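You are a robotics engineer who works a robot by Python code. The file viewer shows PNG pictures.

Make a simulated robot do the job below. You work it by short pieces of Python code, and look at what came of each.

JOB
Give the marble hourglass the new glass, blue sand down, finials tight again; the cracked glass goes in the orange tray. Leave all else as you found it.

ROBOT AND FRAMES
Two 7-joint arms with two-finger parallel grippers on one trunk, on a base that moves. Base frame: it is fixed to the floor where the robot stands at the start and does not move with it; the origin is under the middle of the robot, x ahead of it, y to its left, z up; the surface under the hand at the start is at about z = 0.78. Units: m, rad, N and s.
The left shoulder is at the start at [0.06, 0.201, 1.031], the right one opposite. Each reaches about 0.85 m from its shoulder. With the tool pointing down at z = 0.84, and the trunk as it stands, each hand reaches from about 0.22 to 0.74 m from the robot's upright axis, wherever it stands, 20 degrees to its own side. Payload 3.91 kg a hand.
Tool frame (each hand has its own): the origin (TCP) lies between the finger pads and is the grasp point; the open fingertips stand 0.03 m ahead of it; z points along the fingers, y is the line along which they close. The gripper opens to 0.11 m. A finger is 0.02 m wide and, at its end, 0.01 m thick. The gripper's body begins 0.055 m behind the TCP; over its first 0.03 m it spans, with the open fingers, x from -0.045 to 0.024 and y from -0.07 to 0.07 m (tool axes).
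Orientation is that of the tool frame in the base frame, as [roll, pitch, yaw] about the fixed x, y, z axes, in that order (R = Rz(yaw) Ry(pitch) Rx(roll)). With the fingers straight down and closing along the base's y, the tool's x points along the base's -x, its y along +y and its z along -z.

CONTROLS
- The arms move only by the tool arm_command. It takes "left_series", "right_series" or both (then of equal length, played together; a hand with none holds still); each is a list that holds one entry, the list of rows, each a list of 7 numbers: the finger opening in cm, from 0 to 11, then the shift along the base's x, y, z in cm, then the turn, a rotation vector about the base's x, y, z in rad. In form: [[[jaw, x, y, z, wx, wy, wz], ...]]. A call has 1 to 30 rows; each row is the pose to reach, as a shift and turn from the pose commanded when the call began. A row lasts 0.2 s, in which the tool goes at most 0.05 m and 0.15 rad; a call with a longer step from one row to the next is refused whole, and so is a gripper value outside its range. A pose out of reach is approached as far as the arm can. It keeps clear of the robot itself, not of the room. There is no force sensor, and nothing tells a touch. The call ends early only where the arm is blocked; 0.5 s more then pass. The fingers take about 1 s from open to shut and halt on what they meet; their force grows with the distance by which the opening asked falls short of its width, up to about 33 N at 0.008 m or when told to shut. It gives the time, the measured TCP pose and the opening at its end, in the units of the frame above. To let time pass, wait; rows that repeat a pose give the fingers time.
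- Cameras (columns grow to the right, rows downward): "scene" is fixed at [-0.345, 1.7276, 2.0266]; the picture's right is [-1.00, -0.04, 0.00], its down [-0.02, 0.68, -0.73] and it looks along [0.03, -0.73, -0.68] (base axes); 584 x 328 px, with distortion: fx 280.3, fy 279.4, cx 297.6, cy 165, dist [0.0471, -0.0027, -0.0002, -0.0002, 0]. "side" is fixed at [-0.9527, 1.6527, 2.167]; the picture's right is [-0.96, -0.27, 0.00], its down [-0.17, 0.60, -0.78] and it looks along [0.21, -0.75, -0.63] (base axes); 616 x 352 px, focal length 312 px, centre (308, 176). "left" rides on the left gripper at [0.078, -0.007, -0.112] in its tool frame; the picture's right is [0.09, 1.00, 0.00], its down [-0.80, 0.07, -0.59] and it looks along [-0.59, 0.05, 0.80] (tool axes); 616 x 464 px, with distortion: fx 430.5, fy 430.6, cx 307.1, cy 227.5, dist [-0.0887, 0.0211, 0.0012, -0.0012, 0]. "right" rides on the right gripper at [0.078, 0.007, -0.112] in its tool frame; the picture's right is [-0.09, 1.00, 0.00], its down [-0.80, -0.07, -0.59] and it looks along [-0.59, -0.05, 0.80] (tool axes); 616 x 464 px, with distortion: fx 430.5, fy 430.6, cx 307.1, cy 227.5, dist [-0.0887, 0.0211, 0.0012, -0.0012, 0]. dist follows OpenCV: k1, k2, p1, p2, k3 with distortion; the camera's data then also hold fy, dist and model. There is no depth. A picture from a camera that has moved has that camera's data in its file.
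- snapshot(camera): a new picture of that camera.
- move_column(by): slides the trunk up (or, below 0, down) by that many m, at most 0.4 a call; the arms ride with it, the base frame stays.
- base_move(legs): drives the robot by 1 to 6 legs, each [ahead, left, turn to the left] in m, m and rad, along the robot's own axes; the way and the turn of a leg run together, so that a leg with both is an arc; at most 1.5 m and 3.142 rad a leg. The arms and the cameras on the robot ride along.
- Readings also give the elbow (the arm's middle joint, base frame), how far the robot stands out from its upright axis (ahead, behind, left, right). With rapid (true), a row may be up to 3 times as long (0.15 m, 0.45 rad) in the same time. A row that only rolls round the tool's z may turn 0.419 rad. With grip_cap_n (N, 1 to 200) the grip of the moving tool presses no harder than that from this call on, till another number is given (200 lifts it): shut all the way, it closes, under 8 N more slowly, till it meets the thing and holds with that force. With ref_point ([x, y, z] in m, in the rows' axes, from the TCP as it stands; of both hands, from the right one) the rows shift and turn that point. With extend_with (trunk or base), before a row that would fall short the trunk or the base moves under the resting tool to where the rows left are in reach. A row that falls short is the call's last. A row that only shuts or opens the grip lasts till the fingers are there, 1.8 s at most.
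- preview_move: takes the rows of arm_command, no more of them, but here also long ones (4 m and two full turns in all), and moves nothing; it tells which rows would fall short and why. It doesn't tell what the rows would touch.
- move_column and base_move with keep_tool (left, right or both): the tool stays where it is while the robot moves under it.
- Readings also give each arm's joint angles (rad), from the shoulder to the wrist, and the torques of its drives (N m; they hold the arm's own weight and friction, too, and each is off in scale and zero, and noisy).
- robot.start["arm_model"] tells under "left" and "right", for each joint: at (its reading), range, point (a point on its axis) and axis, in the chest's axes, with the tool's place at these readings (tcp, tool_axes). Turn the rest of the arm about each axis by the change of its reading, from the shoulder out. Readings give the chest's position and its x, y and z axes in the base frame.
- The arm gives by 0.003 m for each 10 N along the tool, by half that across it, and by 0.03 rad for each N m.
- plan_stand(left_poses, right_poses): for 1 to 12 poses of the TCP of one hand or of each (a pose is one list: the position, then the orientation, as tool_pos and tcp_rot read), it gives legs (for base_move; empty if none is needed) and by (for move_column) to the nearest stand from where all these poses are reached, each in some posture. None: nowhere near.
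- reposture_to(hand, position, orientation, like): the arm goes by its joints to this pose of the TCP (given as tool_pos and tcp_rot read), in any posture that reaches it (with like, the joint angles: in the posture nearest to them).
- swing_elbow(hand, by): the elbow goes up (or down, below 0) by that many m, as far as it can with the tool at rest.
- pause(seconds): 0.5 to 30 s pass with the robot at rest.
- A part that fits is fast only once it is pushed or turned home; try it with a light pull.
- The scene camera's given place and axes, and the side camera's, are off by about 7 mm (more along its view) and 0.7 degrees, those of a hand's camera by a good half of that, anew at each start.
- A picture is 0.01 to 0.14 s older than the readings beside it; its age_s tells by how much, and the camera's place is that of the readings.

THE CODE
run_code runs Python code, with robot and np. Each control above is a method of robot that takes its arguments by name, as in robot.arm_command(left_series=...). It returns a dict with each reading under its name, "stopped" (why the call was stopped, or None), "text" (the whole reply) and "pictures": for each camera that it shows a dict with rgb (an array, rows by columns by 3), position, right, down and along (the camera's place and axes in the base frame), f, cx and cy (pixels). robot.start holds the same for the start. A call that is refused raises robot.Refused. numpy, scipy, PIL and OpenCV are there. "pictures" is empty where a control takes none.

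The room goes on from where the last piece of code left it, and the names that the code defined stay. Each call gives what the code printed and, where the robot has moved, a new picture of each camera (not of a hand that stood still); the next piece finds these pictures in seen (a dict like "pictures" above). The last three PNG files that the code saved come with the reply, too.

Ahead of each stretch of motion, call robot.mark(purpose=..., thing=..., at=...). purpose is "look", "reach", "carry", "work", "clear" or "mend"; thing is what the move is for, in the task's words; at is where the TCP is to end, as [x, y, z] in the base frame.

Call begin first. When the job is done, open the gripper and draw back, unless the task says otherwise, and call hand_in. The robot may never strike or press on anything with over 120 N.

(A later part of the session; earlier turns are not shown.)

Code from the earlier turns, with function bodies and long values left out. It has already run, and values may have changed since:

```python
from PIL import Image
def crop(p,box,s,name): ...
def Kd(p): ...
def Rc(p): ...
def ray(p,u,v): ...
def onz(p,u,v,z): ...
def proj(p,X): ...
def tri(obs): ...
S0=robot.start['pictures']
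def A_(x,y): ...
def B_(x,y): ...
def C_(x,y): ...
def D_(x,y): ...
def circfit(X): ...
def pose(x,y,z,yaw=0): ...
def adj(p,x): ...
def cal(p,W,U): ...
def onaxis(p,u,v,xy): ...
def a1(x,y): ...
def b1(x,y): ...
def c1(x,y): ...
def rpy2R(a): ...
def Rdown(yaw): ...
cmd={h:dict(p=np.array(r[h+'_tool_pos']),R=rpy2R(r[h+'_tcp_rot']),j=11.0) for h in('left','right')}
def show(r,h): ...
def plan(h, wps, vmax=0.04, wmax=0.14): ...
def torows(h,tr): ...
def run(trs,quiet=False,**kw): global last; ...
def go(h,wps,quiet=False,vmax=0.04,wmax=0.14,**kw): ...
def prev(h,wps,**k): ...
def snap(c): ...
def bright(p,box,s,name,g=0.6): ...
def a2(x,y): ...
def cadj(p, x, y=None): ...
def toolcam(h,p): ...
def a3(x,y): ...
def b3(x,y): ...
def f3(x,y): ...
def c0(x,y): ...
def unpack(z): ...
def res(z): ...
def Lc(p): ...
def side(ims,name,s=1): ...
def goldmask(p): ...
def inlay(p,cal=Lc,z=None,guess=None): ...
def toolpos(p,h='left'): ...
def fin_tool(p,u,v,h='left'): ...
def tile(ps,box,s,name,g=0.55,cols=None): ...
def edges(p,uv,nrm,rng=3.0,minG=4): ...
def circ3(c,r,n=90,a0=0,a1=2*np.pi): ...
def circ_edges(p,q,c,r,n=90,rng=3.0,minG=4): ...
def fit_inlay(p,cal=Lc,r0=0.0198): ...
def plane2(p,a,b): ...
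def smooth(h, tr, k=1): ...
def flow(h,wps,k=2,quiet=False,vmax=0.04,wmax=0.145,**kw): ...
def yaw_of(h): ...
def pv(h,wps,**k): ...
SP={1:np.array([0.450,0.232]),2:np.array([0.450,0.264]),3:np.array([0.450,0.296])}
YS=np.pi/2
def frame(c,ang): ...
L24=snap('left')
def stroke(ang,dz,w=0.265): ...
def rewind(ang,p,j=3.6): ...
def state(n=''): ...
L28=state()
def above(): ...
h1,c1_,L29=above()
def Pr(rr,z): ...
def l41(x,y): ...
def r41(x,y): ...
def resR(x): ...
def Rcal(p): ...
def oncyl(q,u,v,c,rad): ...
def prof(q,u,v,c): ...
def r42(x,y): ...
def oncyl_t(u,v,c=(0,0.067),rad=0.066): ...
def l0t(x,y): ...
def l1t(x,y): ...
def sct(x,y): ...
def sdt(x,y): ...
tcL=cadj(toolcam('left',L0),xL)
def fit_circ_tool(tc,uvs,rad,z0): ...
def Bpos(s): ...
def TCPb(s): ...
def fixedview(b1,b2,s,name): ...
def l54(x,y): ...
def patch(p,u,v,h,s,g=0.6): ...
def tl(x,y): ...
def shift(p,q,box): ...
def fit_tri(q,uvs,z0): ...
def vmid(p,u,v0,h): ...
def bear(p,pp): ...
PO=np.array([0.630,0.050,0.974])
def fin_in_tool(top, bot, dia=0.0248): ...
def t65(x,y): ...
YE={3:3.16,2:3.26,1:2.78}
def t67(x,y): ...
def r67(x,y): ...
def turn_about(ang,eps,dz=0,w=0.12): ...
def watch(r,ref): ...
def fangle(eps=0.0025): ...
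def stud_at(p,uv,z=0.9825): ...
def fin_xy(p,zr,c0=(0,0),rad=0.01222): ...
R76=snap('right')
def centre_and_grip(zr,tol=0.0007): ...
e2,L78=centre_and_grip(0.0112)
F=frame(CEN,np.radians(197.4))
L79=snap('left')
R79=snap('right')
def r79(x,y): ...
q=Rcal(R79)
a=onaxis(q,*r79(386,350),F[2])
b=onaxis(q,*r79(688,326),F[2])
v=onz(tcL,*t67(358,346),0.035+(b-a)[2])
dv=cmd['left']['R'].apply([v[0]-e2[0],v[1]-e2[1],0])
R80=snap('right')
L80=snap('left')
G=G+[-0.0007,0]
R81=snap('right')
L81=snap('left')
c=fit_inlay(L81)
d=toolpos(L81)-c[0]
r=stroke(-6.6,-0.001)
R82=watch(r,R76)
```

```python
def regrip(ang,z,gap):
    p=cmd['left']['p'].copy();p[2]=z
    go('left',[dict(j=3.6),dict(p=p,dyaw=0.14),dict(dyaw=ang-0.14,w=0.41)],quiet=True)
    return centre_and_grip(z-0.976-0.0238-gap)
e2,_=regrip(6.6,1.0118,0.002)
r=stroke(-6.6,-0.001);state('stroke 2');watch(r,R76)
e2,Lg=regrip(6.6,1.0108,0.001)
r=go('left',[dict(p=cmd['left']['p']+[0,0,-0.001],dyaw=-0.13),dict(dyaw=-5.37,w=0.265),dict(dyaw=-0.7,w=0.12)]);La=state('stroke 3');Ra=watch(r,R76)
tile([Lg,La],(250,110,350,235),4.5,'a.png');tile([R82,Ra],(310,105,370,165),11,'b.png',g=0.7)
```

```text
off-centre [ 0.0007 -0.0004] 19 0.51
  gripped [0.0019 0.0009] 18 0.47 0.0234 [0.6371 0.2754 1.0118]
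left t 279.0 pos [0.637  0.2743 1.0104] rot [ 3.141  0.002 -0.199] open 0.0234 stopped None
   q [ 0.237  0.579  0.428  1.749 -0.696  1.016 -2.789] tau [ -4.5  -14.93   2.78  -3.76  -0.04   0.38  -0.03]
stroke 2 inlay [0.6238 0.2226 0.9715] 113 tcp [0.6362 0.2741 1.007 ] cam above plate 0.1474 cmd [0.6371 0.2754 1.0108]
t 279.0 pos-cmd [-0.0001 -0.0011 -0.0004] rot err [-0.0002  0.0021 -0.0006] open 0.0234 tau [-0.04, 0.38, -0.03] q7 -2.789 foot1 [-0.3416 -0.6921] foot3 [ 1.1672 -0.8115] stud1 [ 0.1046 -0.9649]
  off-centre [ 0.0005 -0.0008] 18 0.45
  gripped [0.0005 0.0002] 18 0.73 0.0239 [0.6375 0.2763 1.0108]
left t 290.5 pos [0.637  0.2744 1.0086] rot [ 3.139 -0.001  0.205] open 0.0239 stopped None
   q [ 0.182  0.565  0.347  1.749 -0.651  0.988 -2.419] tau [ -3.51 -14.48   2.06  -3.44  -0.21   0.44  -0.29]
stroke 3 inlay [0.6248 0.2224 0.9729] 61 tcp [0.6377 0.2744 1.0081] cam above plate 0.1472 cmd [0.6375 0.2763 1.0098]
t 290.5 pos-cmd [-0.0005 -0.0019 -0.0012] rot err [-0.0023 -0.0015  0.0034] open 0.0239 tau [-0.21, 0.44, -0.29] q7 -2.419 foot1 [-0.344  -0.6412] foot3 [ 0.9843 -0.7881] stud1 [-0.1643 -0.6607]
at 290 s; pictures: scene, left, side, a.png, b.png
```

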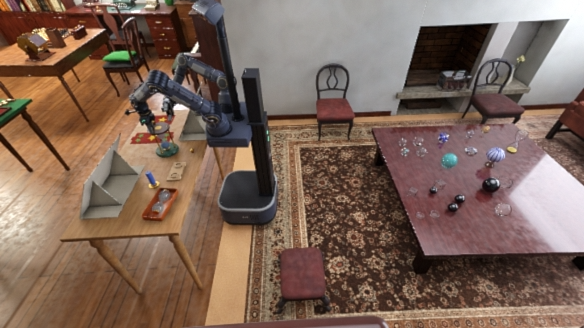

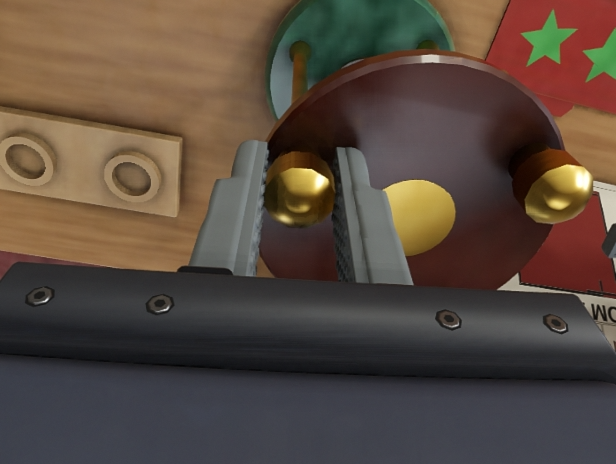

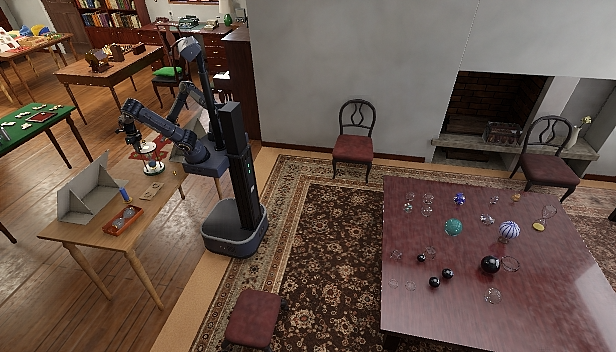

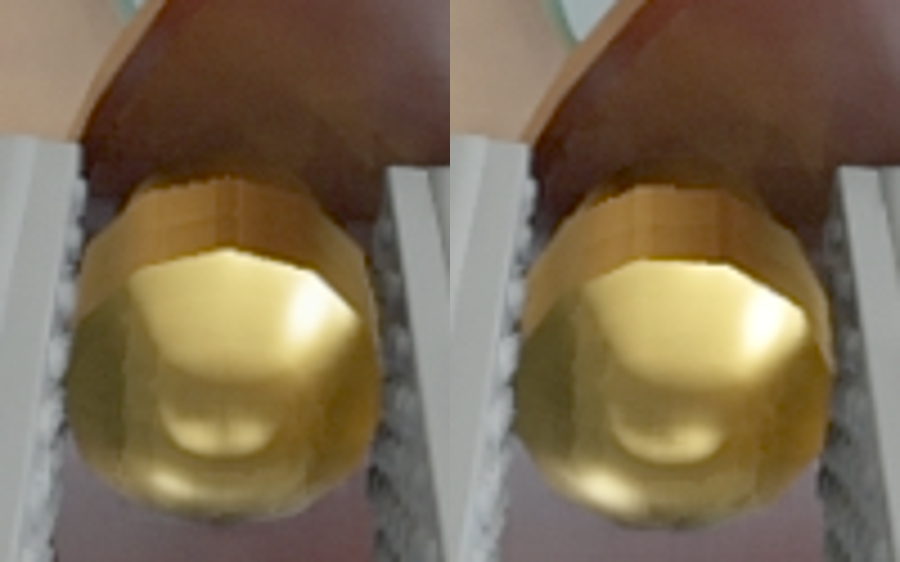

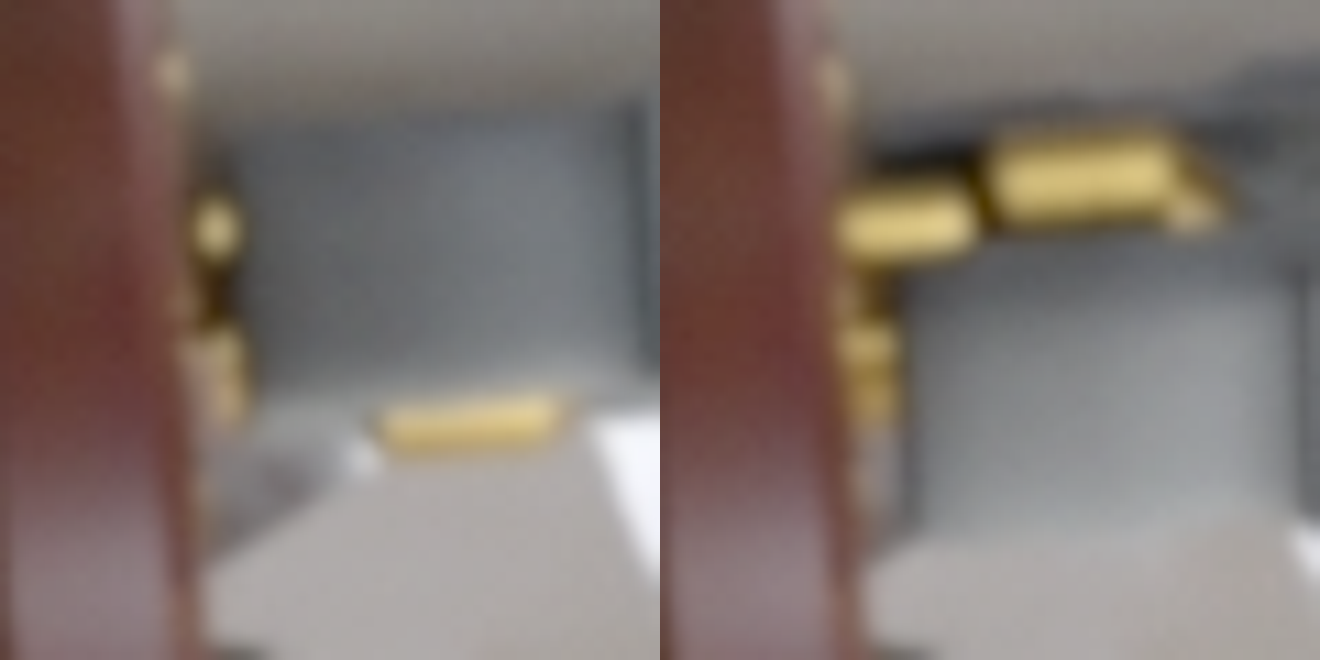

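```python
p0=cmd['left']['p'].copy();y0=yaw_of('left');y0=y0 if y0<0 else y0-2*np.pi;print(y0)
robot.mark(purpose='clear',thing='second finial',at=list(p0+[0,0,0.04]))
r=go('left',[dict(j=3.8),dict(p=p0+[0,0,0.04],n=2)])
L83=snap('left');R83=snap('right')
robot.mark(purpose='reach',thing='first finial',at=[*SP[1],0.812])
wps=[dict(p=[0.56,0.265,1.07],dyaw=1.4),dict(p=[0.465,0.25,1.04],dyaw=1.7),dict(p=[0.451,0.245,0.92],dyaw=YS-y0-3.1),dict(p=[0.4495,0.2335,0.86]),dict(p=[0.4495,0.2325,0.83]),dict(p=[0.4495,0.2325,0.8122],n=2)]
r=flow('left',wps,k=1,wmax=0.3,rapid=True)
L84=snap('left');print(fin_xy(L84,0.0105))
side([L24['rgb'][:280,230:],L83['rgb'][:280,230:]],'a.png',1.8)
bright(R83,(280,20,440,240),4,'b.png',0.7)
```

```text
-2.9400000000000013
left t 292.3 pos [0.6352 0.2736 1.0493] rot [3.141 0.001 0.205] open 0.0374 stopped None
   q [ 0.171  0.497  0.38   1.712 -0.599  1.093 -2.452] tau [ -4.88 -13.8    2.72  -4.39  -0.12  -0.15  -0.01]
left t 297.0 pos [0.4497 0.2301 0.8122] rot [-3.14   0.002 -1.573] open 0.0374 stopped None
   q [-0.471  1.077 -0.454  2.344 -0.311 -0.175  2.101] tau [ -4.26 -12.79  -0.43   0.83  -0.08   0.05  -0.02]
(array([-0.0002,  0.0012]), 24, 0.6)
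at 297 s; pictures: scene, left, side, a.png, b.png
```

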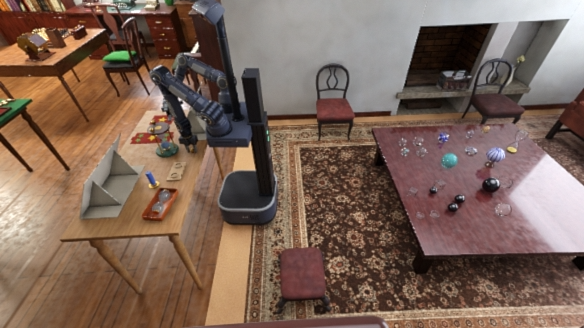

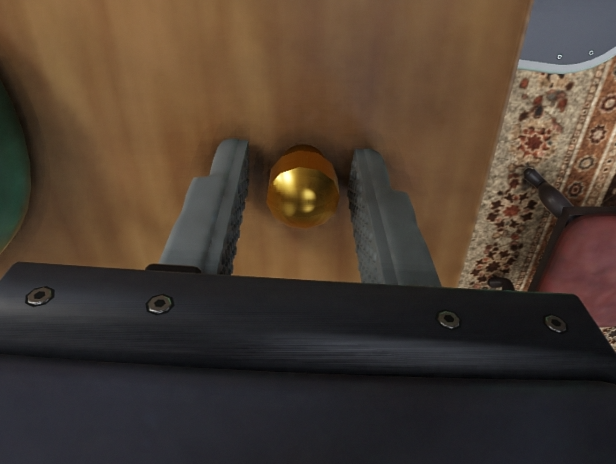

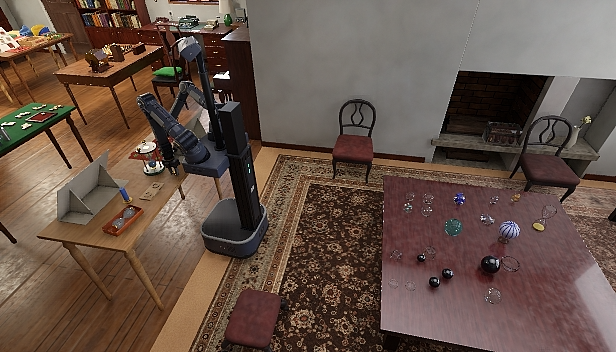

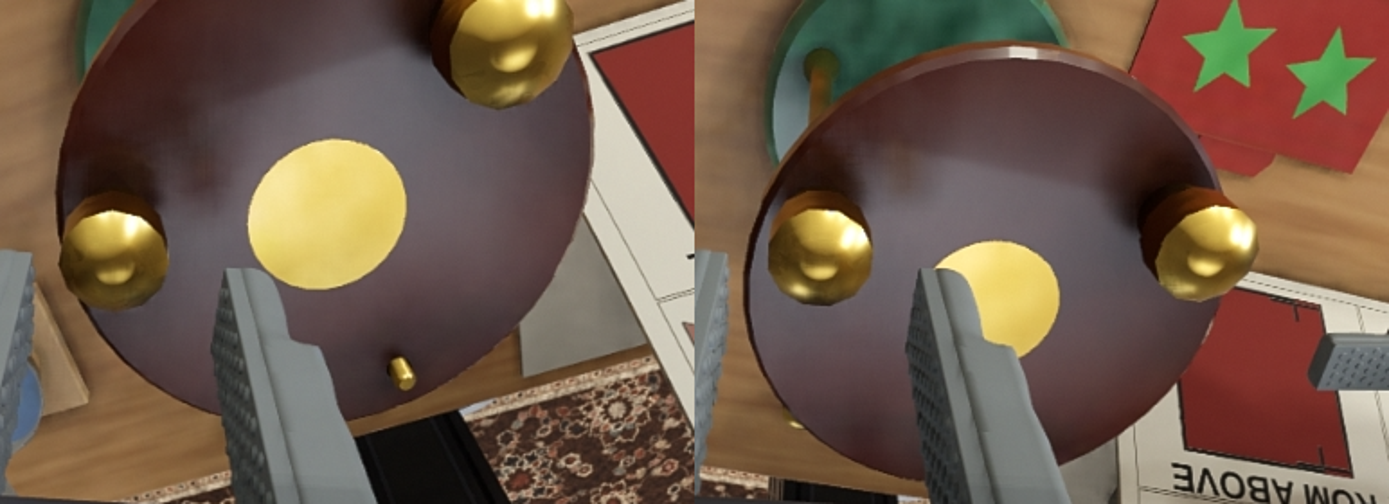

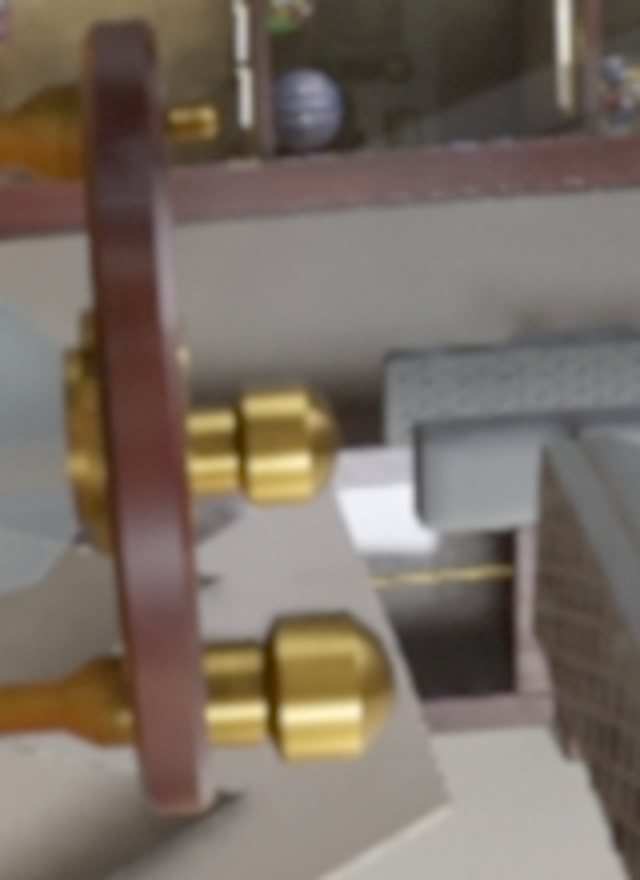

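```python
e1,L85=centre_and_grip(0.0105)
CEN=np.array([0.6239,0.2225]);F=frame(CEN,np.radians(197.4))
G=F[1]+[0.0015,0.0018];p=cmd['left']['p'].copy()
robot.mark(purpose='carry',thing='first finial',at=[*G,1.011])
wps=[dict(p=p+[0,0,0.04],n=2),dict(p=[0.45,0.245,0.93]),dict(p=[0.455,0.25,1.05]),dict(p=[*G,1.06],dyaw=YE[1]-YS-0.14),dict(p=[*G,1.05],dyaw=0.14)]
print(pv('left',wps))
r=flow('left',wps,k=1)
L86=snap('left');R86=snap('right')
bright(L86,(230,60,370,240),5,'a.png',0.7);bright(R86,(290,10,420,100),8,'b.png',0.7)
```

```text
off-centre [-0.0002  0.0013] 23 0.58
  gripped [ 0.0001 -0.0004] 25 0.8 0.0239 [0.4482 0.2327 0.8122]
every row is in reach
left t 301.8 pos [0.5756 0.2053 1.0484] rot [ 3.138 -0.004 -0.364] open 0.0239 stopped None
   q [-0.878  0.511 -0.733  1.915 -0.01   0.887  2.985] tau [-3.31 -9.45 -0.37 -5.14 -0.13 -0.09 -0.05]
at 302 s; pictures: scene, left, side, a.png, b.png
```

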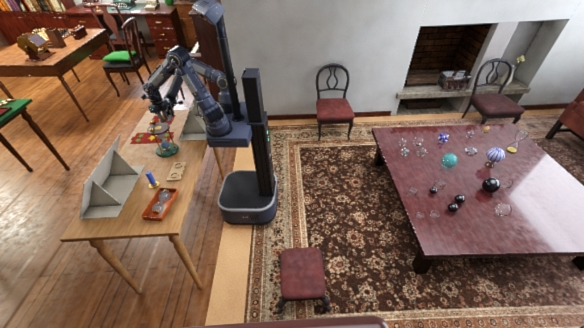

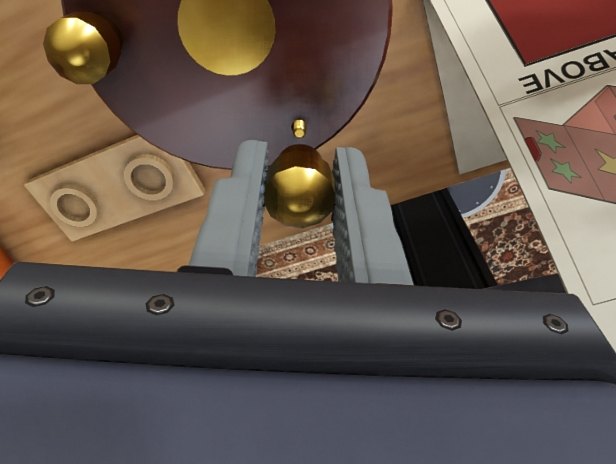

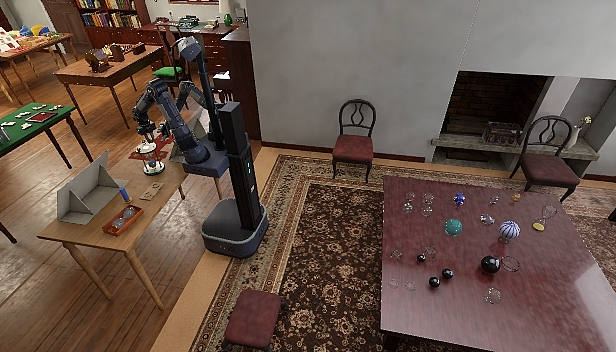

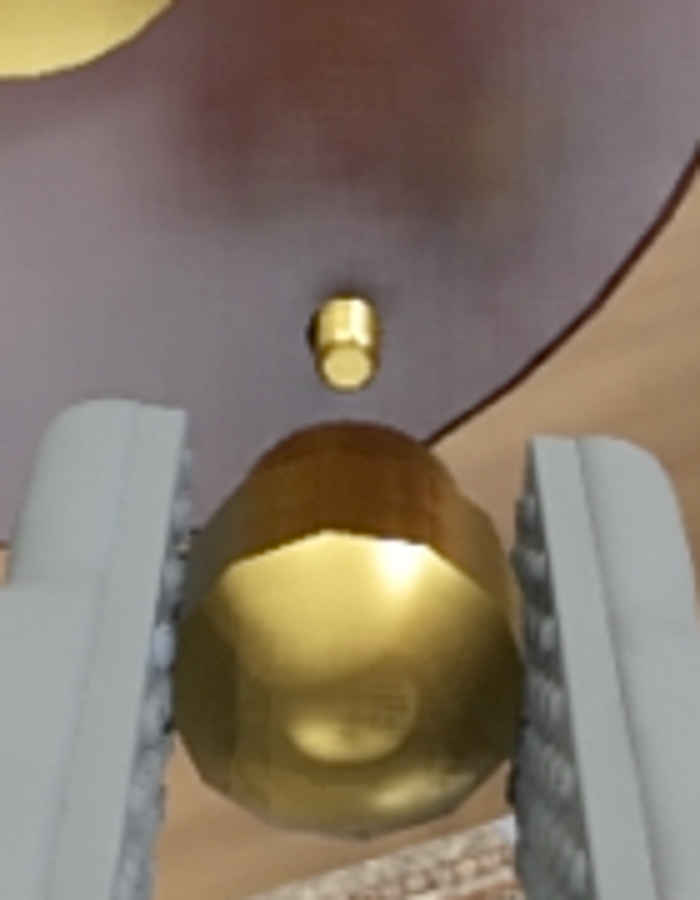

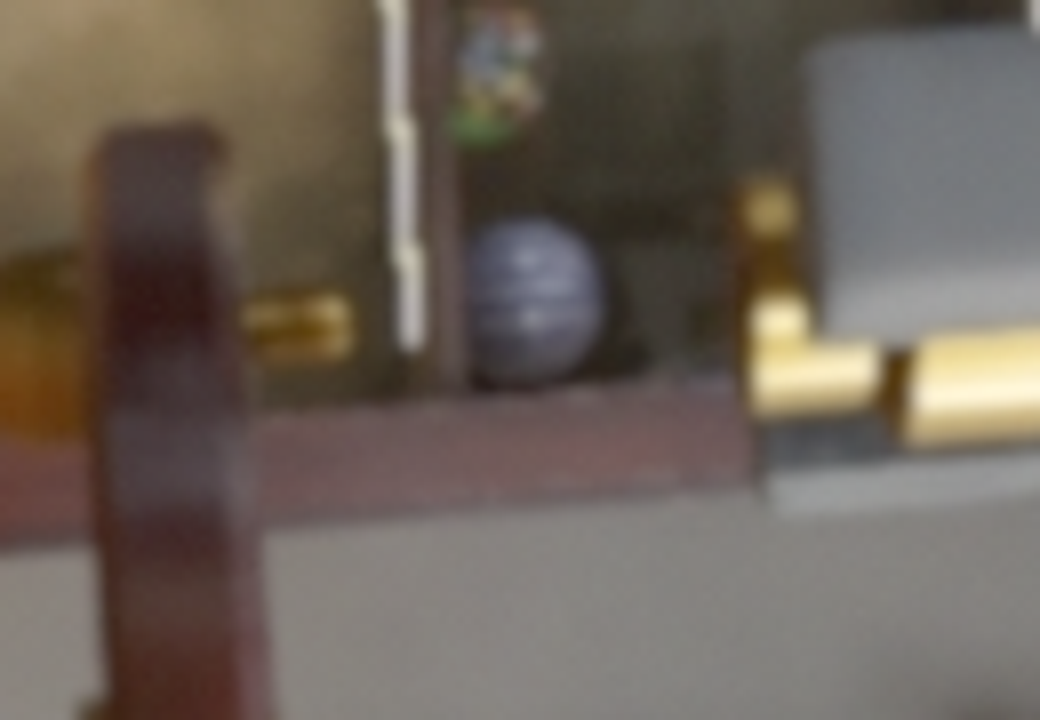

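```python
c=fit_inlay(L86);print(c,'tcp above plate',Lc(L86)['position'][2]-c[0][2]-0.1118)
def r86(x,y):return(290+x/8-.5,10+y/8-.5)
q=Rcal(R86);a=onaxis(q,*r86(356,324),F[1]);b=onaxis(q,*r86(742,296),F[1]);print(a,b,b-a)
e1=fin_xy(L86,0.0100)[0];v=onz(tcL,*t67(347,368),0.034+(b-a)[2]);print(v,e1)
dv=cmd['left']['R'].apply([v[0]-e1[0],v[1]-e1[1],0]);print(dv)
G=G+dv[:2]
r=go('left',[dict(p=[*G,1.030],dyaw=-0.05,n=2),dict(p=[*G,1.0205],n=2)])
R87=snap('right');L87=snap('left');c=fit_inlay(L87);d=toolpos(L87)-c[0];print(c,d,np.linalg.norm(d[:2]))
bright(R87,(305,20,375,80),12,'b.png',0.7)
```

```text
(array([0.6229, 0.2228, 0.9734]), 79, np.float64(0.5372245406528636)) tcp above plate 0.07436064928848486
[0.5735 0.2067 0.9855] [0.574  0.2068 1.016 ] [0.0005 0.     0.0305]
[-0.0009 -0.0004  0.0645] [0.     0.0001]
[-0.0007  0.0008 -0.    ]
left t 303.2 pos [0.5733 0.2067 1.019 ] rot [ 3.138  0.004 -0.41 ] open 0.0239 stopped None
   q [-0.894  0.606 -0.801  1.948  0.106  0.799  2.833] tau [ -3.68 -10.05  -0.99  -4.84  -0.08  -0.08  -0.01]
(array([0.6233, 0.223 , 0.9724]), 88, np.float64(0.7351204438055946)) [-0.0499 -0.0158  0.0442] 0.052362023583596505
at 303 s; pictures: scene, left, side, b.png
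```

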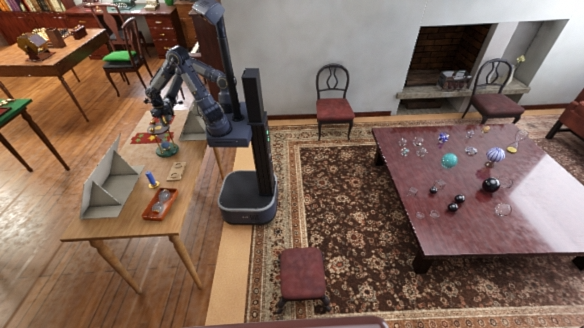

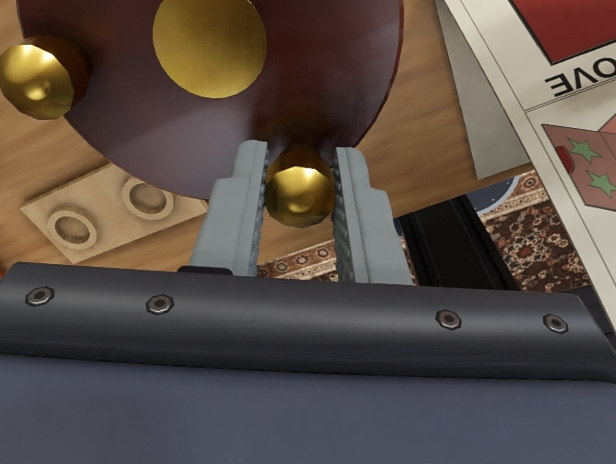

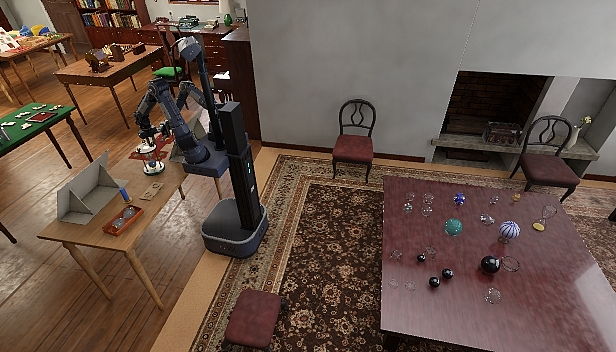

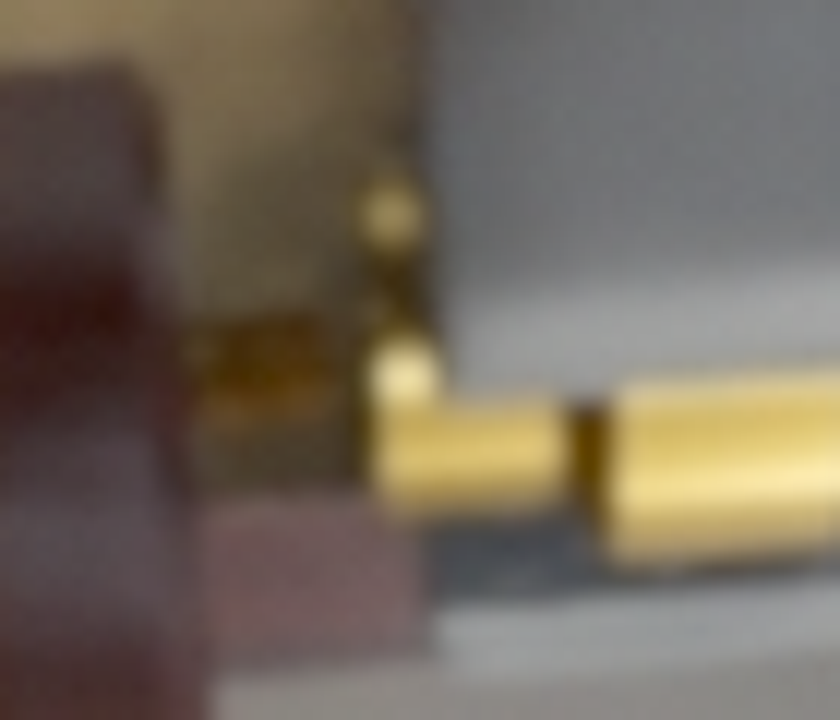

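```python
G=G+[0.0003,0]
r=go('left',[dict(p=[*G,1.0108],n=6)])
L88=state('seated');R88=snap('right')
tile([R87,R88],(305,20,365,80),11,'b.png',g=0.7)
print(pv('left',[dict(dyaw=-6.55,w=0.3)]))
```

```text
left t 304.5 pos [0.5737 0.2077 1.0123] rot [ 3.138  0.003 -0.41 ] open 0.0239 stopped None
   q [-0.916  0.646 -0.846  1.957  0.173  0.78   2.773] tau [-1.76 -7.88 -1.7  -2.72 -0.37 -0.17 -0.09]
seated inlay [0.6225 0.2226 0.973 ] 92 tcp [0.573  0.2066 1.0102] cam above plate 0.1492 cmd [0.5747 0.2093 1.0108]
every row is in reach
at 305 s; pictures: scene, left, side, b.png
```

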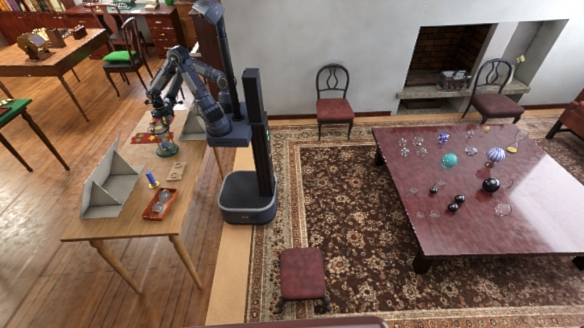

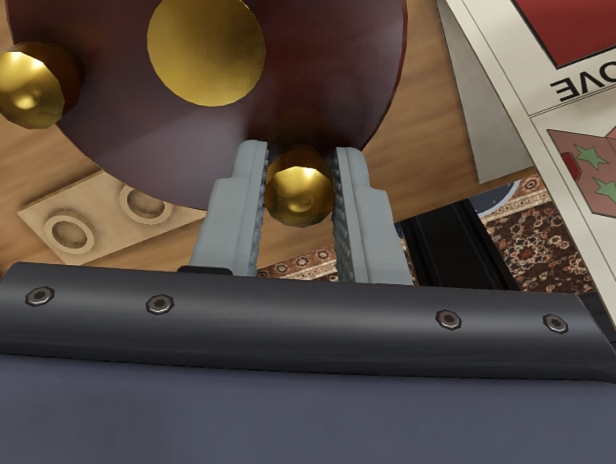

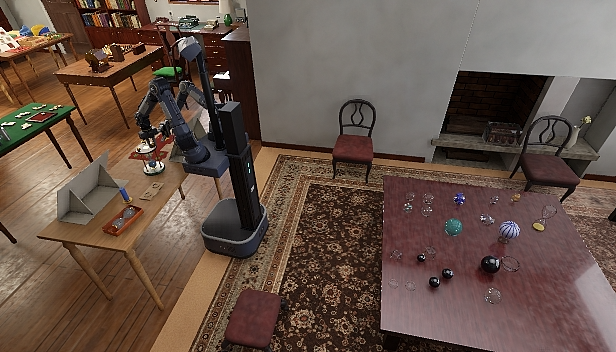

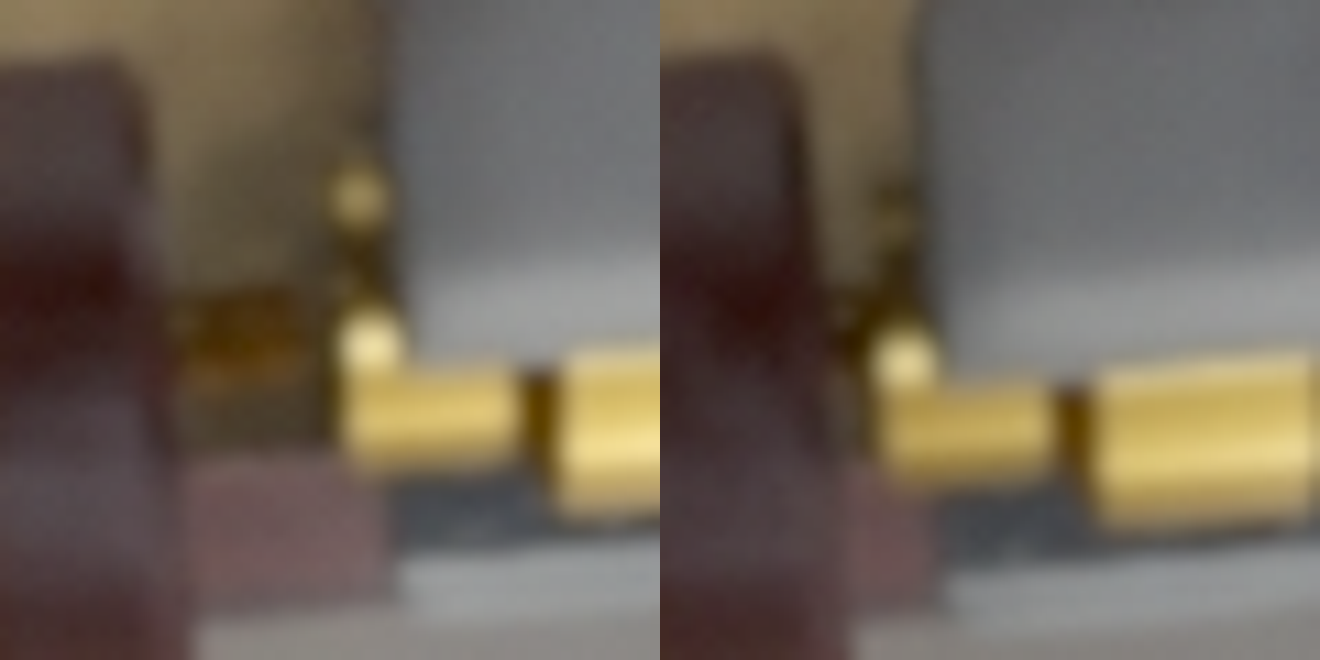

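```python
robot.mark(purpose='work',thing='first finial',at=[*G,1.008])
r=stroke(-6.55,0.0);state('stroke 1');R89=watch(r,R83)
e1,_=regrip(6.55,1.0112,0.002)
state('regrip')
r=stroke(-6.55,-0.001);state('stroke 2');R90=watch(r,R83)
tile([R89,R90],(305,20,365,80),11,'b.png',g=0.7)
```

```text
left t 310.2 pos [0.5736 0.2066 1.0102] rot [ 3.141  0.002 -0.683] open 0.0239 stopped None
   q [ 0.251  0.576  0.663  1.958 -0.824  1.019 -2.92 ] tau [ -2.7  -12.62   2.24  -2.77  -0.04   0.71  -0.05]
stroke 1 inlay [0.6226 0.2212 0.9729] 117 tcp [0.5729 0.2055 1.009 ] cam above plate 0.1479 cmd [0.5747 0.2093 1.0108]
t 310.2 pos-cmd [-0.0011 -0.0027 -0.0006] rot err [ 0.0008  0.0019 -0.0046] open 0.0239 tau [-0.04, 0.71, -0.05] q7 -2.92 foot1 [ 0.3905 -1.3511] foot3 [-0.3294 -1.5329] stud1 [ 0.0206 -0.921 ]
  off-centre [0.0004 0.0005] 27 0.44
  gripped [0.0006 0.    ] 27 0.46 0.0236 [0.5747 0.2093 1.0112]
regrip inlay [0.6231 0.2223 0.9732] 90 tcp [0.5733 0.2066 1.0088] cam above plate 0.1473 cmd [0.5747 0.2093 1.0112]
left t 321.2 pos [0.5733 0.2075 1.0094] rot [ 3.14   0.    -0.682] open 0.0236 stopped None
   q [ 0.253  0.581  0.663  1.96  -0.829  1.018 -2.913] tau [ -3.51 -13.87   3.    -4.45  -0.42   0.01  -0.1 ]
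stroke 2 inlay [0.6218 0.2225 0.9738] 116 tcp [0.5719 0.207  1.0083] cam above plate 0.1463 cmd [0.5747 0.2093 1.0102]
t 321.2 pos-cmd [-0.0014 -0.0018 -0.0008] rot err [-0.0012  0.001  -0.0036] open 0.0236 tau [-0.42, 0.01, -0.1] q7 -2.913 foot1 [ 0.3189 -1.4652] foot3 [-0.5902 -1.6376] stud1 [-0.5073 -0.9137]
at 321 s; pictures: scene, left, side, b.png
```

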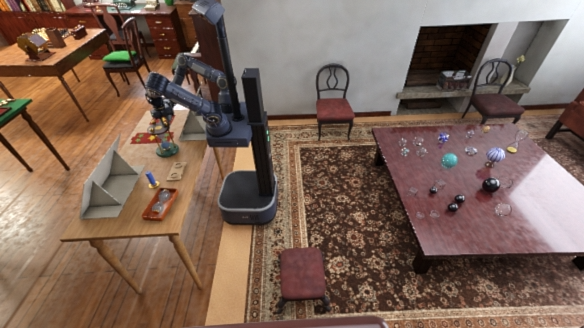

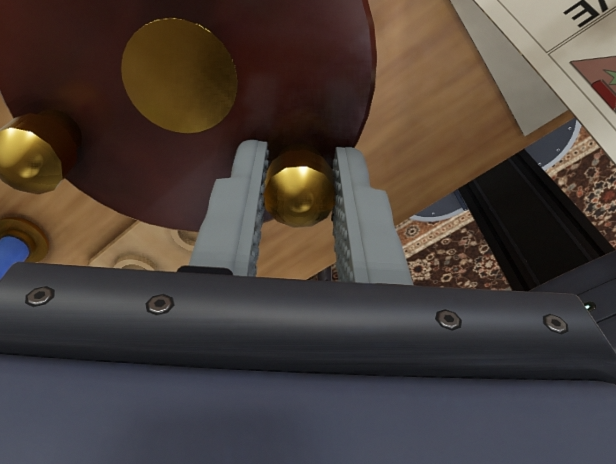

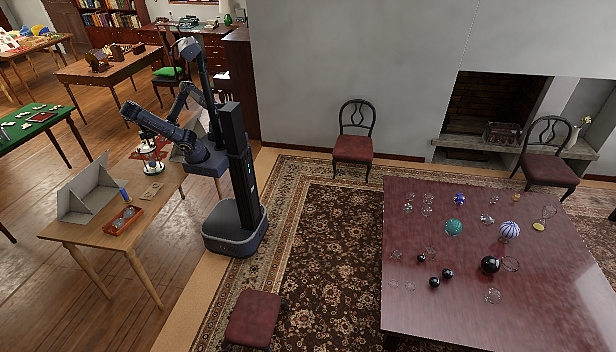

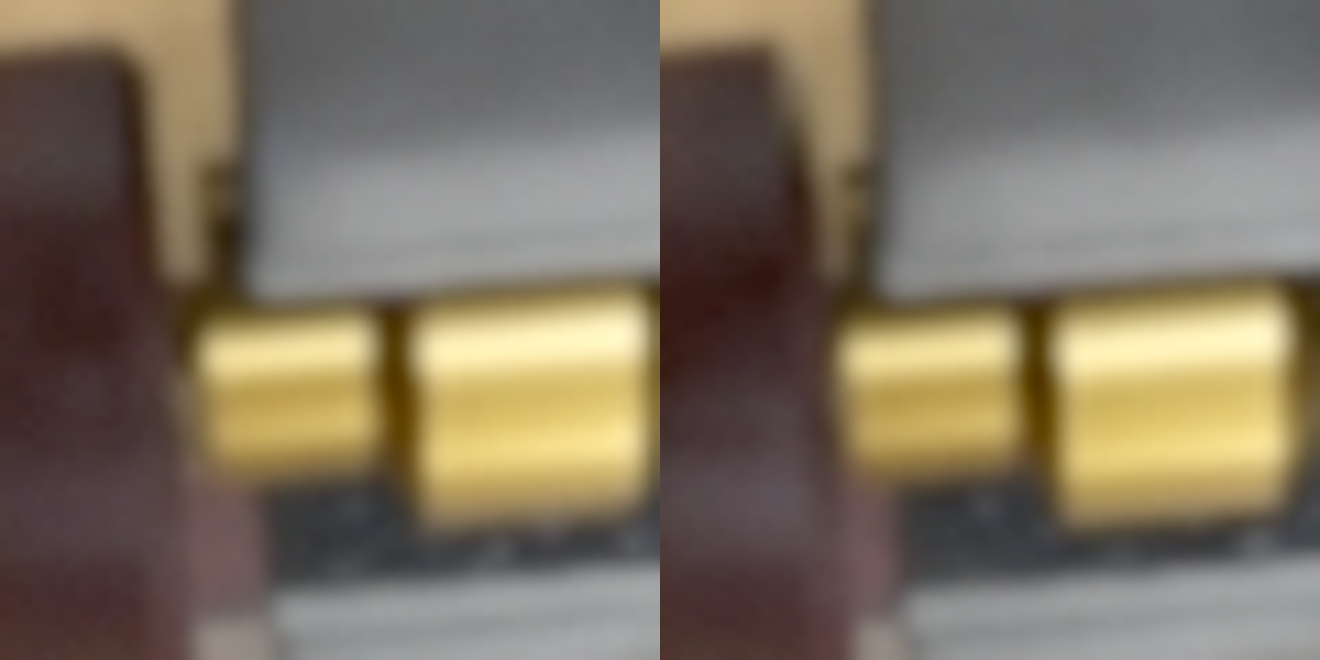

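```python
e1,Lg=regrip(6.55,1.0108,0.001)
r=go('left',[dict(p=cmd['left']['p']+[0,0,-0.001],dyaw=-0.13),dict(dyaw=-5.42,w=0.265)],quiet=True);watch(r,R90);Ls=[Lg,snap('left')]
for d in(0.3,0.3,0.3):
    r=go('left',[dict(dyaw=-d,w=0.11)],quiet=True);Ra=watch(r,R90);Ls.append(snap('left'))
state('end')
tile(Ls,(250,110,350,235),4.5,'a.png',cols=3);tile([R90,Ra],(305,20,365,80),11,'b.png',g=0.7)
```

```text
off-centre [ 0.0002 -0.0002] 27 0.49
  gripped [-0.0004 -0.0001] 26 0.52 0.0237 [0.5747 0.2093 1.0108]
t 331.3 pos-cmd [-0.001  -0.0009 -0.0007] rot err [-0.0015 -0.0037 -0.0056] open 0.0238 tau [0.06, 0.5, -0.04] q7 -1.988 foot1 [ 0.2921 -0.4385] foot3 [ 0.3302 -0.431 ] stud1 [ 0.5302 -0.6076]
t 332.2 pos-cmd [-0.001  -0.0012 -0.0007] rot err [-0.0025 -0.0031 -0.0026] open 0.0238 tau [-0.19, 0.81, -0.13] q7 -2.264 foot1 [ 0.3818 -0.2762] foot3 [ 0.3738 -0.3651] stud1 [-0.3913 -0.04  ]
t 333.1 pos-cmd [-0.0012 -0.0013 -0.0008] rot err [-0.0022  0.0017  0.0074] open 0.0238 tau [-0.52, 0.53, -0.35] q7 -2.531 foot1 [ 0.1166 -0.2253] foot3 [-0.0228 -0.379 ] stud1 [-0.0082 -0.2382]
t 334.1 pos-cmd [-0.0022 -0.0011 -0.0016] rot err [-0.0008  0.0017  0.0074] open 0.0236 tau [-0.89, 0.27, -0.26] q7 -2.808 foot1 [ 0.3203 -0.4268] foot3 [ 0.0094 -0.6069] stud1 [-0.362  -0.1462]
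end inlay [0.622  0.2226 0.9729] 109 tcp [0.572  0.2075 1.007 ] cam above plate 0.146 cmd [0.5747 0.2093 1.0098]
at 334 s; pictures: scene, left, side, a.png, b.png
```

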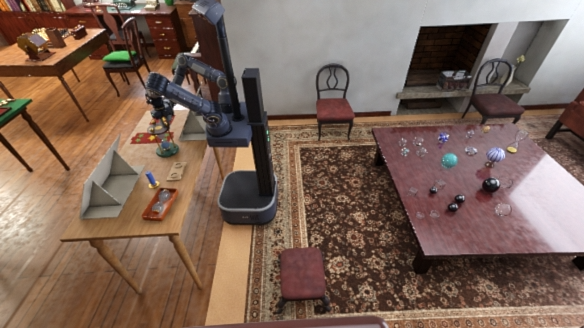

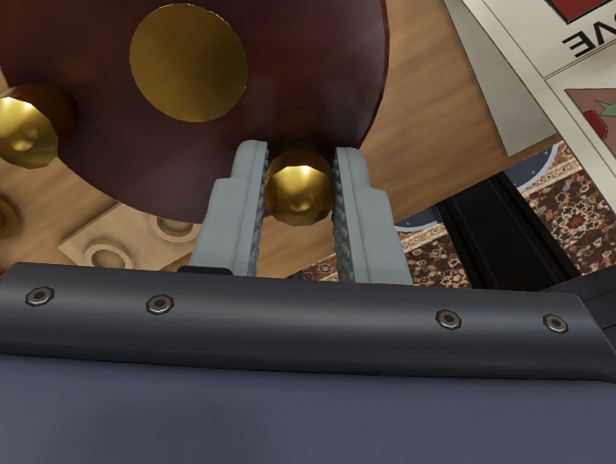

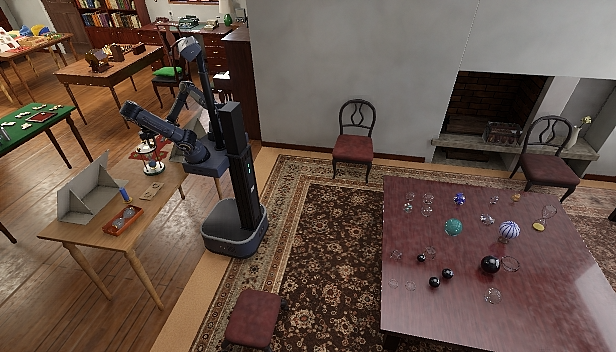

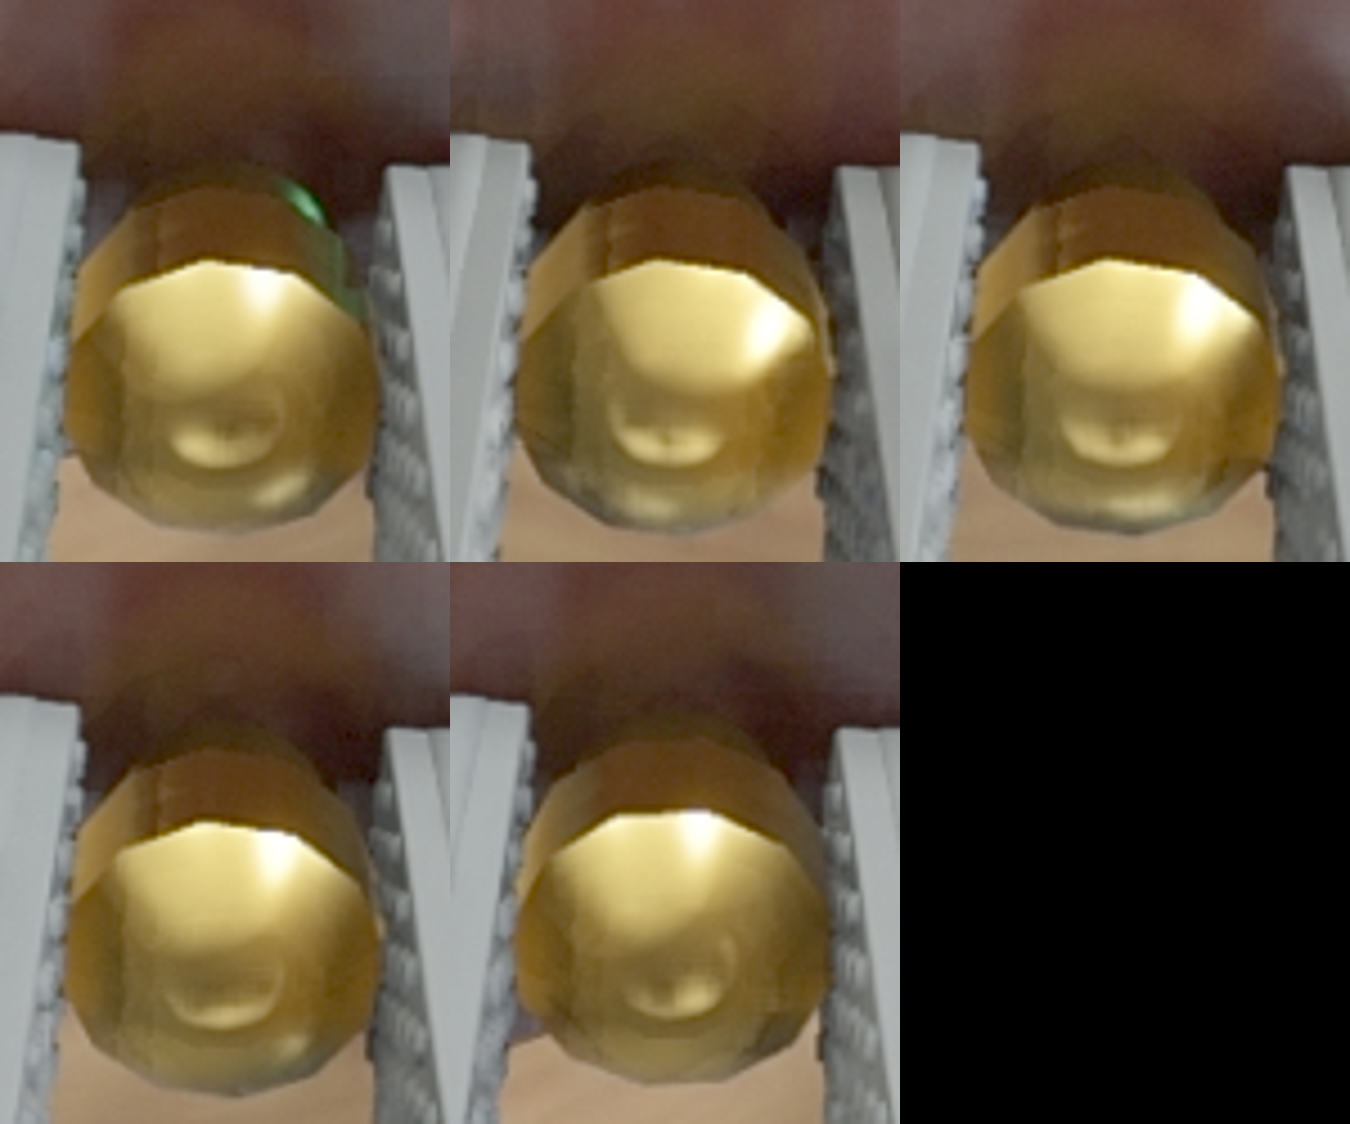

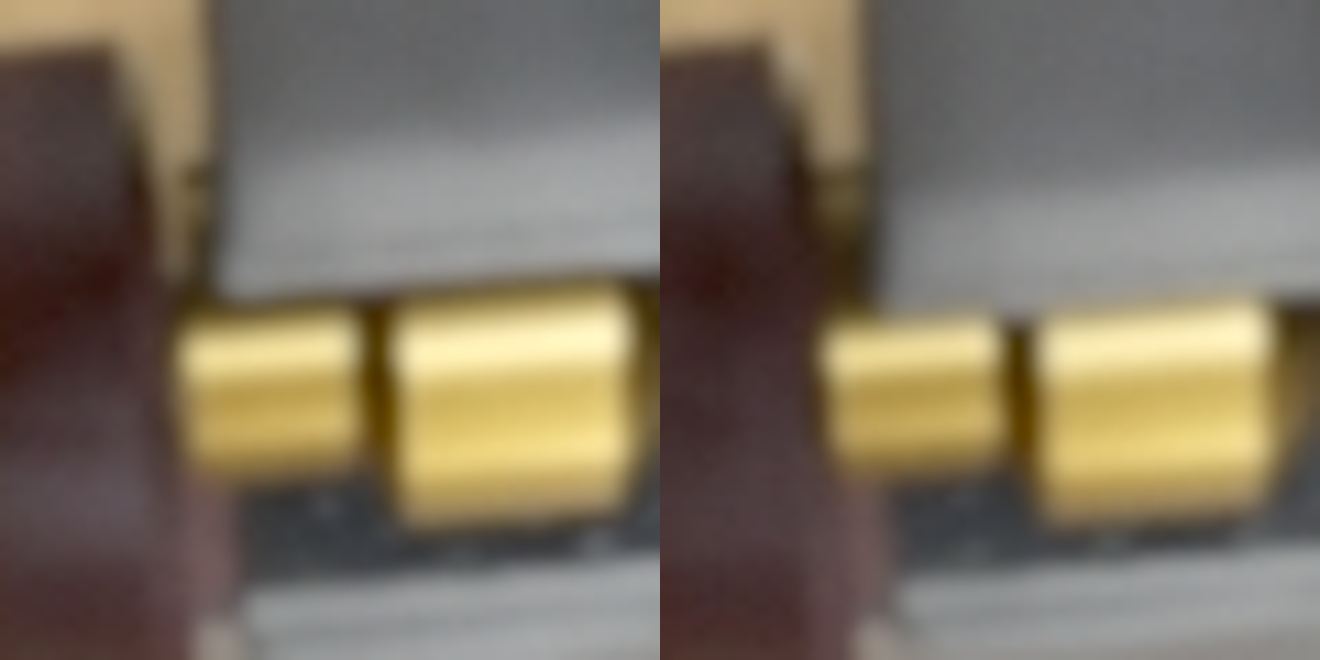

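```python
p0=cmd['left']['p'].copy()
robot.mark(purpose='clear',thing='marble hourglass',at=[0.545,0.23,1.14])
r=go('left',[dict(j=3.8),dict(p=p0+[0,0,0.045],n=2)],quiet=True);L91=snap('left');R91=snap('right')
tl_=smooth('left',plan('left',[dict(p=[0.545,0.23,1.14],j=11,n=6)]),1)
tr=plan('right',[dict(p=PO+[0.012,-0.06,0.03],j=11,n=6)])
r=run({'left':tl_,'right':tr})
L92=snap('left');R92=snap('right')
Image.fromarray(R91['rgb'][:270,:450]).rotate(90,expand=True).resize((675,1125),Image.BICUBIC).save('a.png')
a=np.concatenate([S0['scene']['rgb'][95:235,70:230],snap('scene')['rgb'][95:235,70:230]],1);b=np.concatenate([S0['side']['rgb'][115:255,50:210],snap('side')['rgb'][115:255,50:210]],1)
Image.fromarray(np.concatenate([a,b],0)).resize((1280,1120),Image.BICUBIC).save('b.png')
print(fit_inlay(L91))
```

```text
left t 337.0 pos [0.5429 0.2272 1.1399] rot [-3.136 -0.001 -0.579] open 0.1097 stopped None
   q [ 0.429  0.267  0.939  1.883 -0.552  1.312 -3.012] tau [-3.68 -9.83  2.32 -5.56 -0.17  0.    0.01]
right t 337.0 pos [ 0.6413 -0.0112  1.0048] rot [ 1.575 -0.004 -2.845] open 0.1102 stopped None
   q [ 0.326  1.08   0.136  1.4    0.838  1.552 -0.871] tau [ -6.14 -15.04   3.35  -3.67   0.56   0.87  -0.13]
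(array([0.6218, 0.2234, 0.9727]), 92, np.float64(0.5787198385786633))
at 337 s; pictures: scene, right, left, side, a.png, b.png
```

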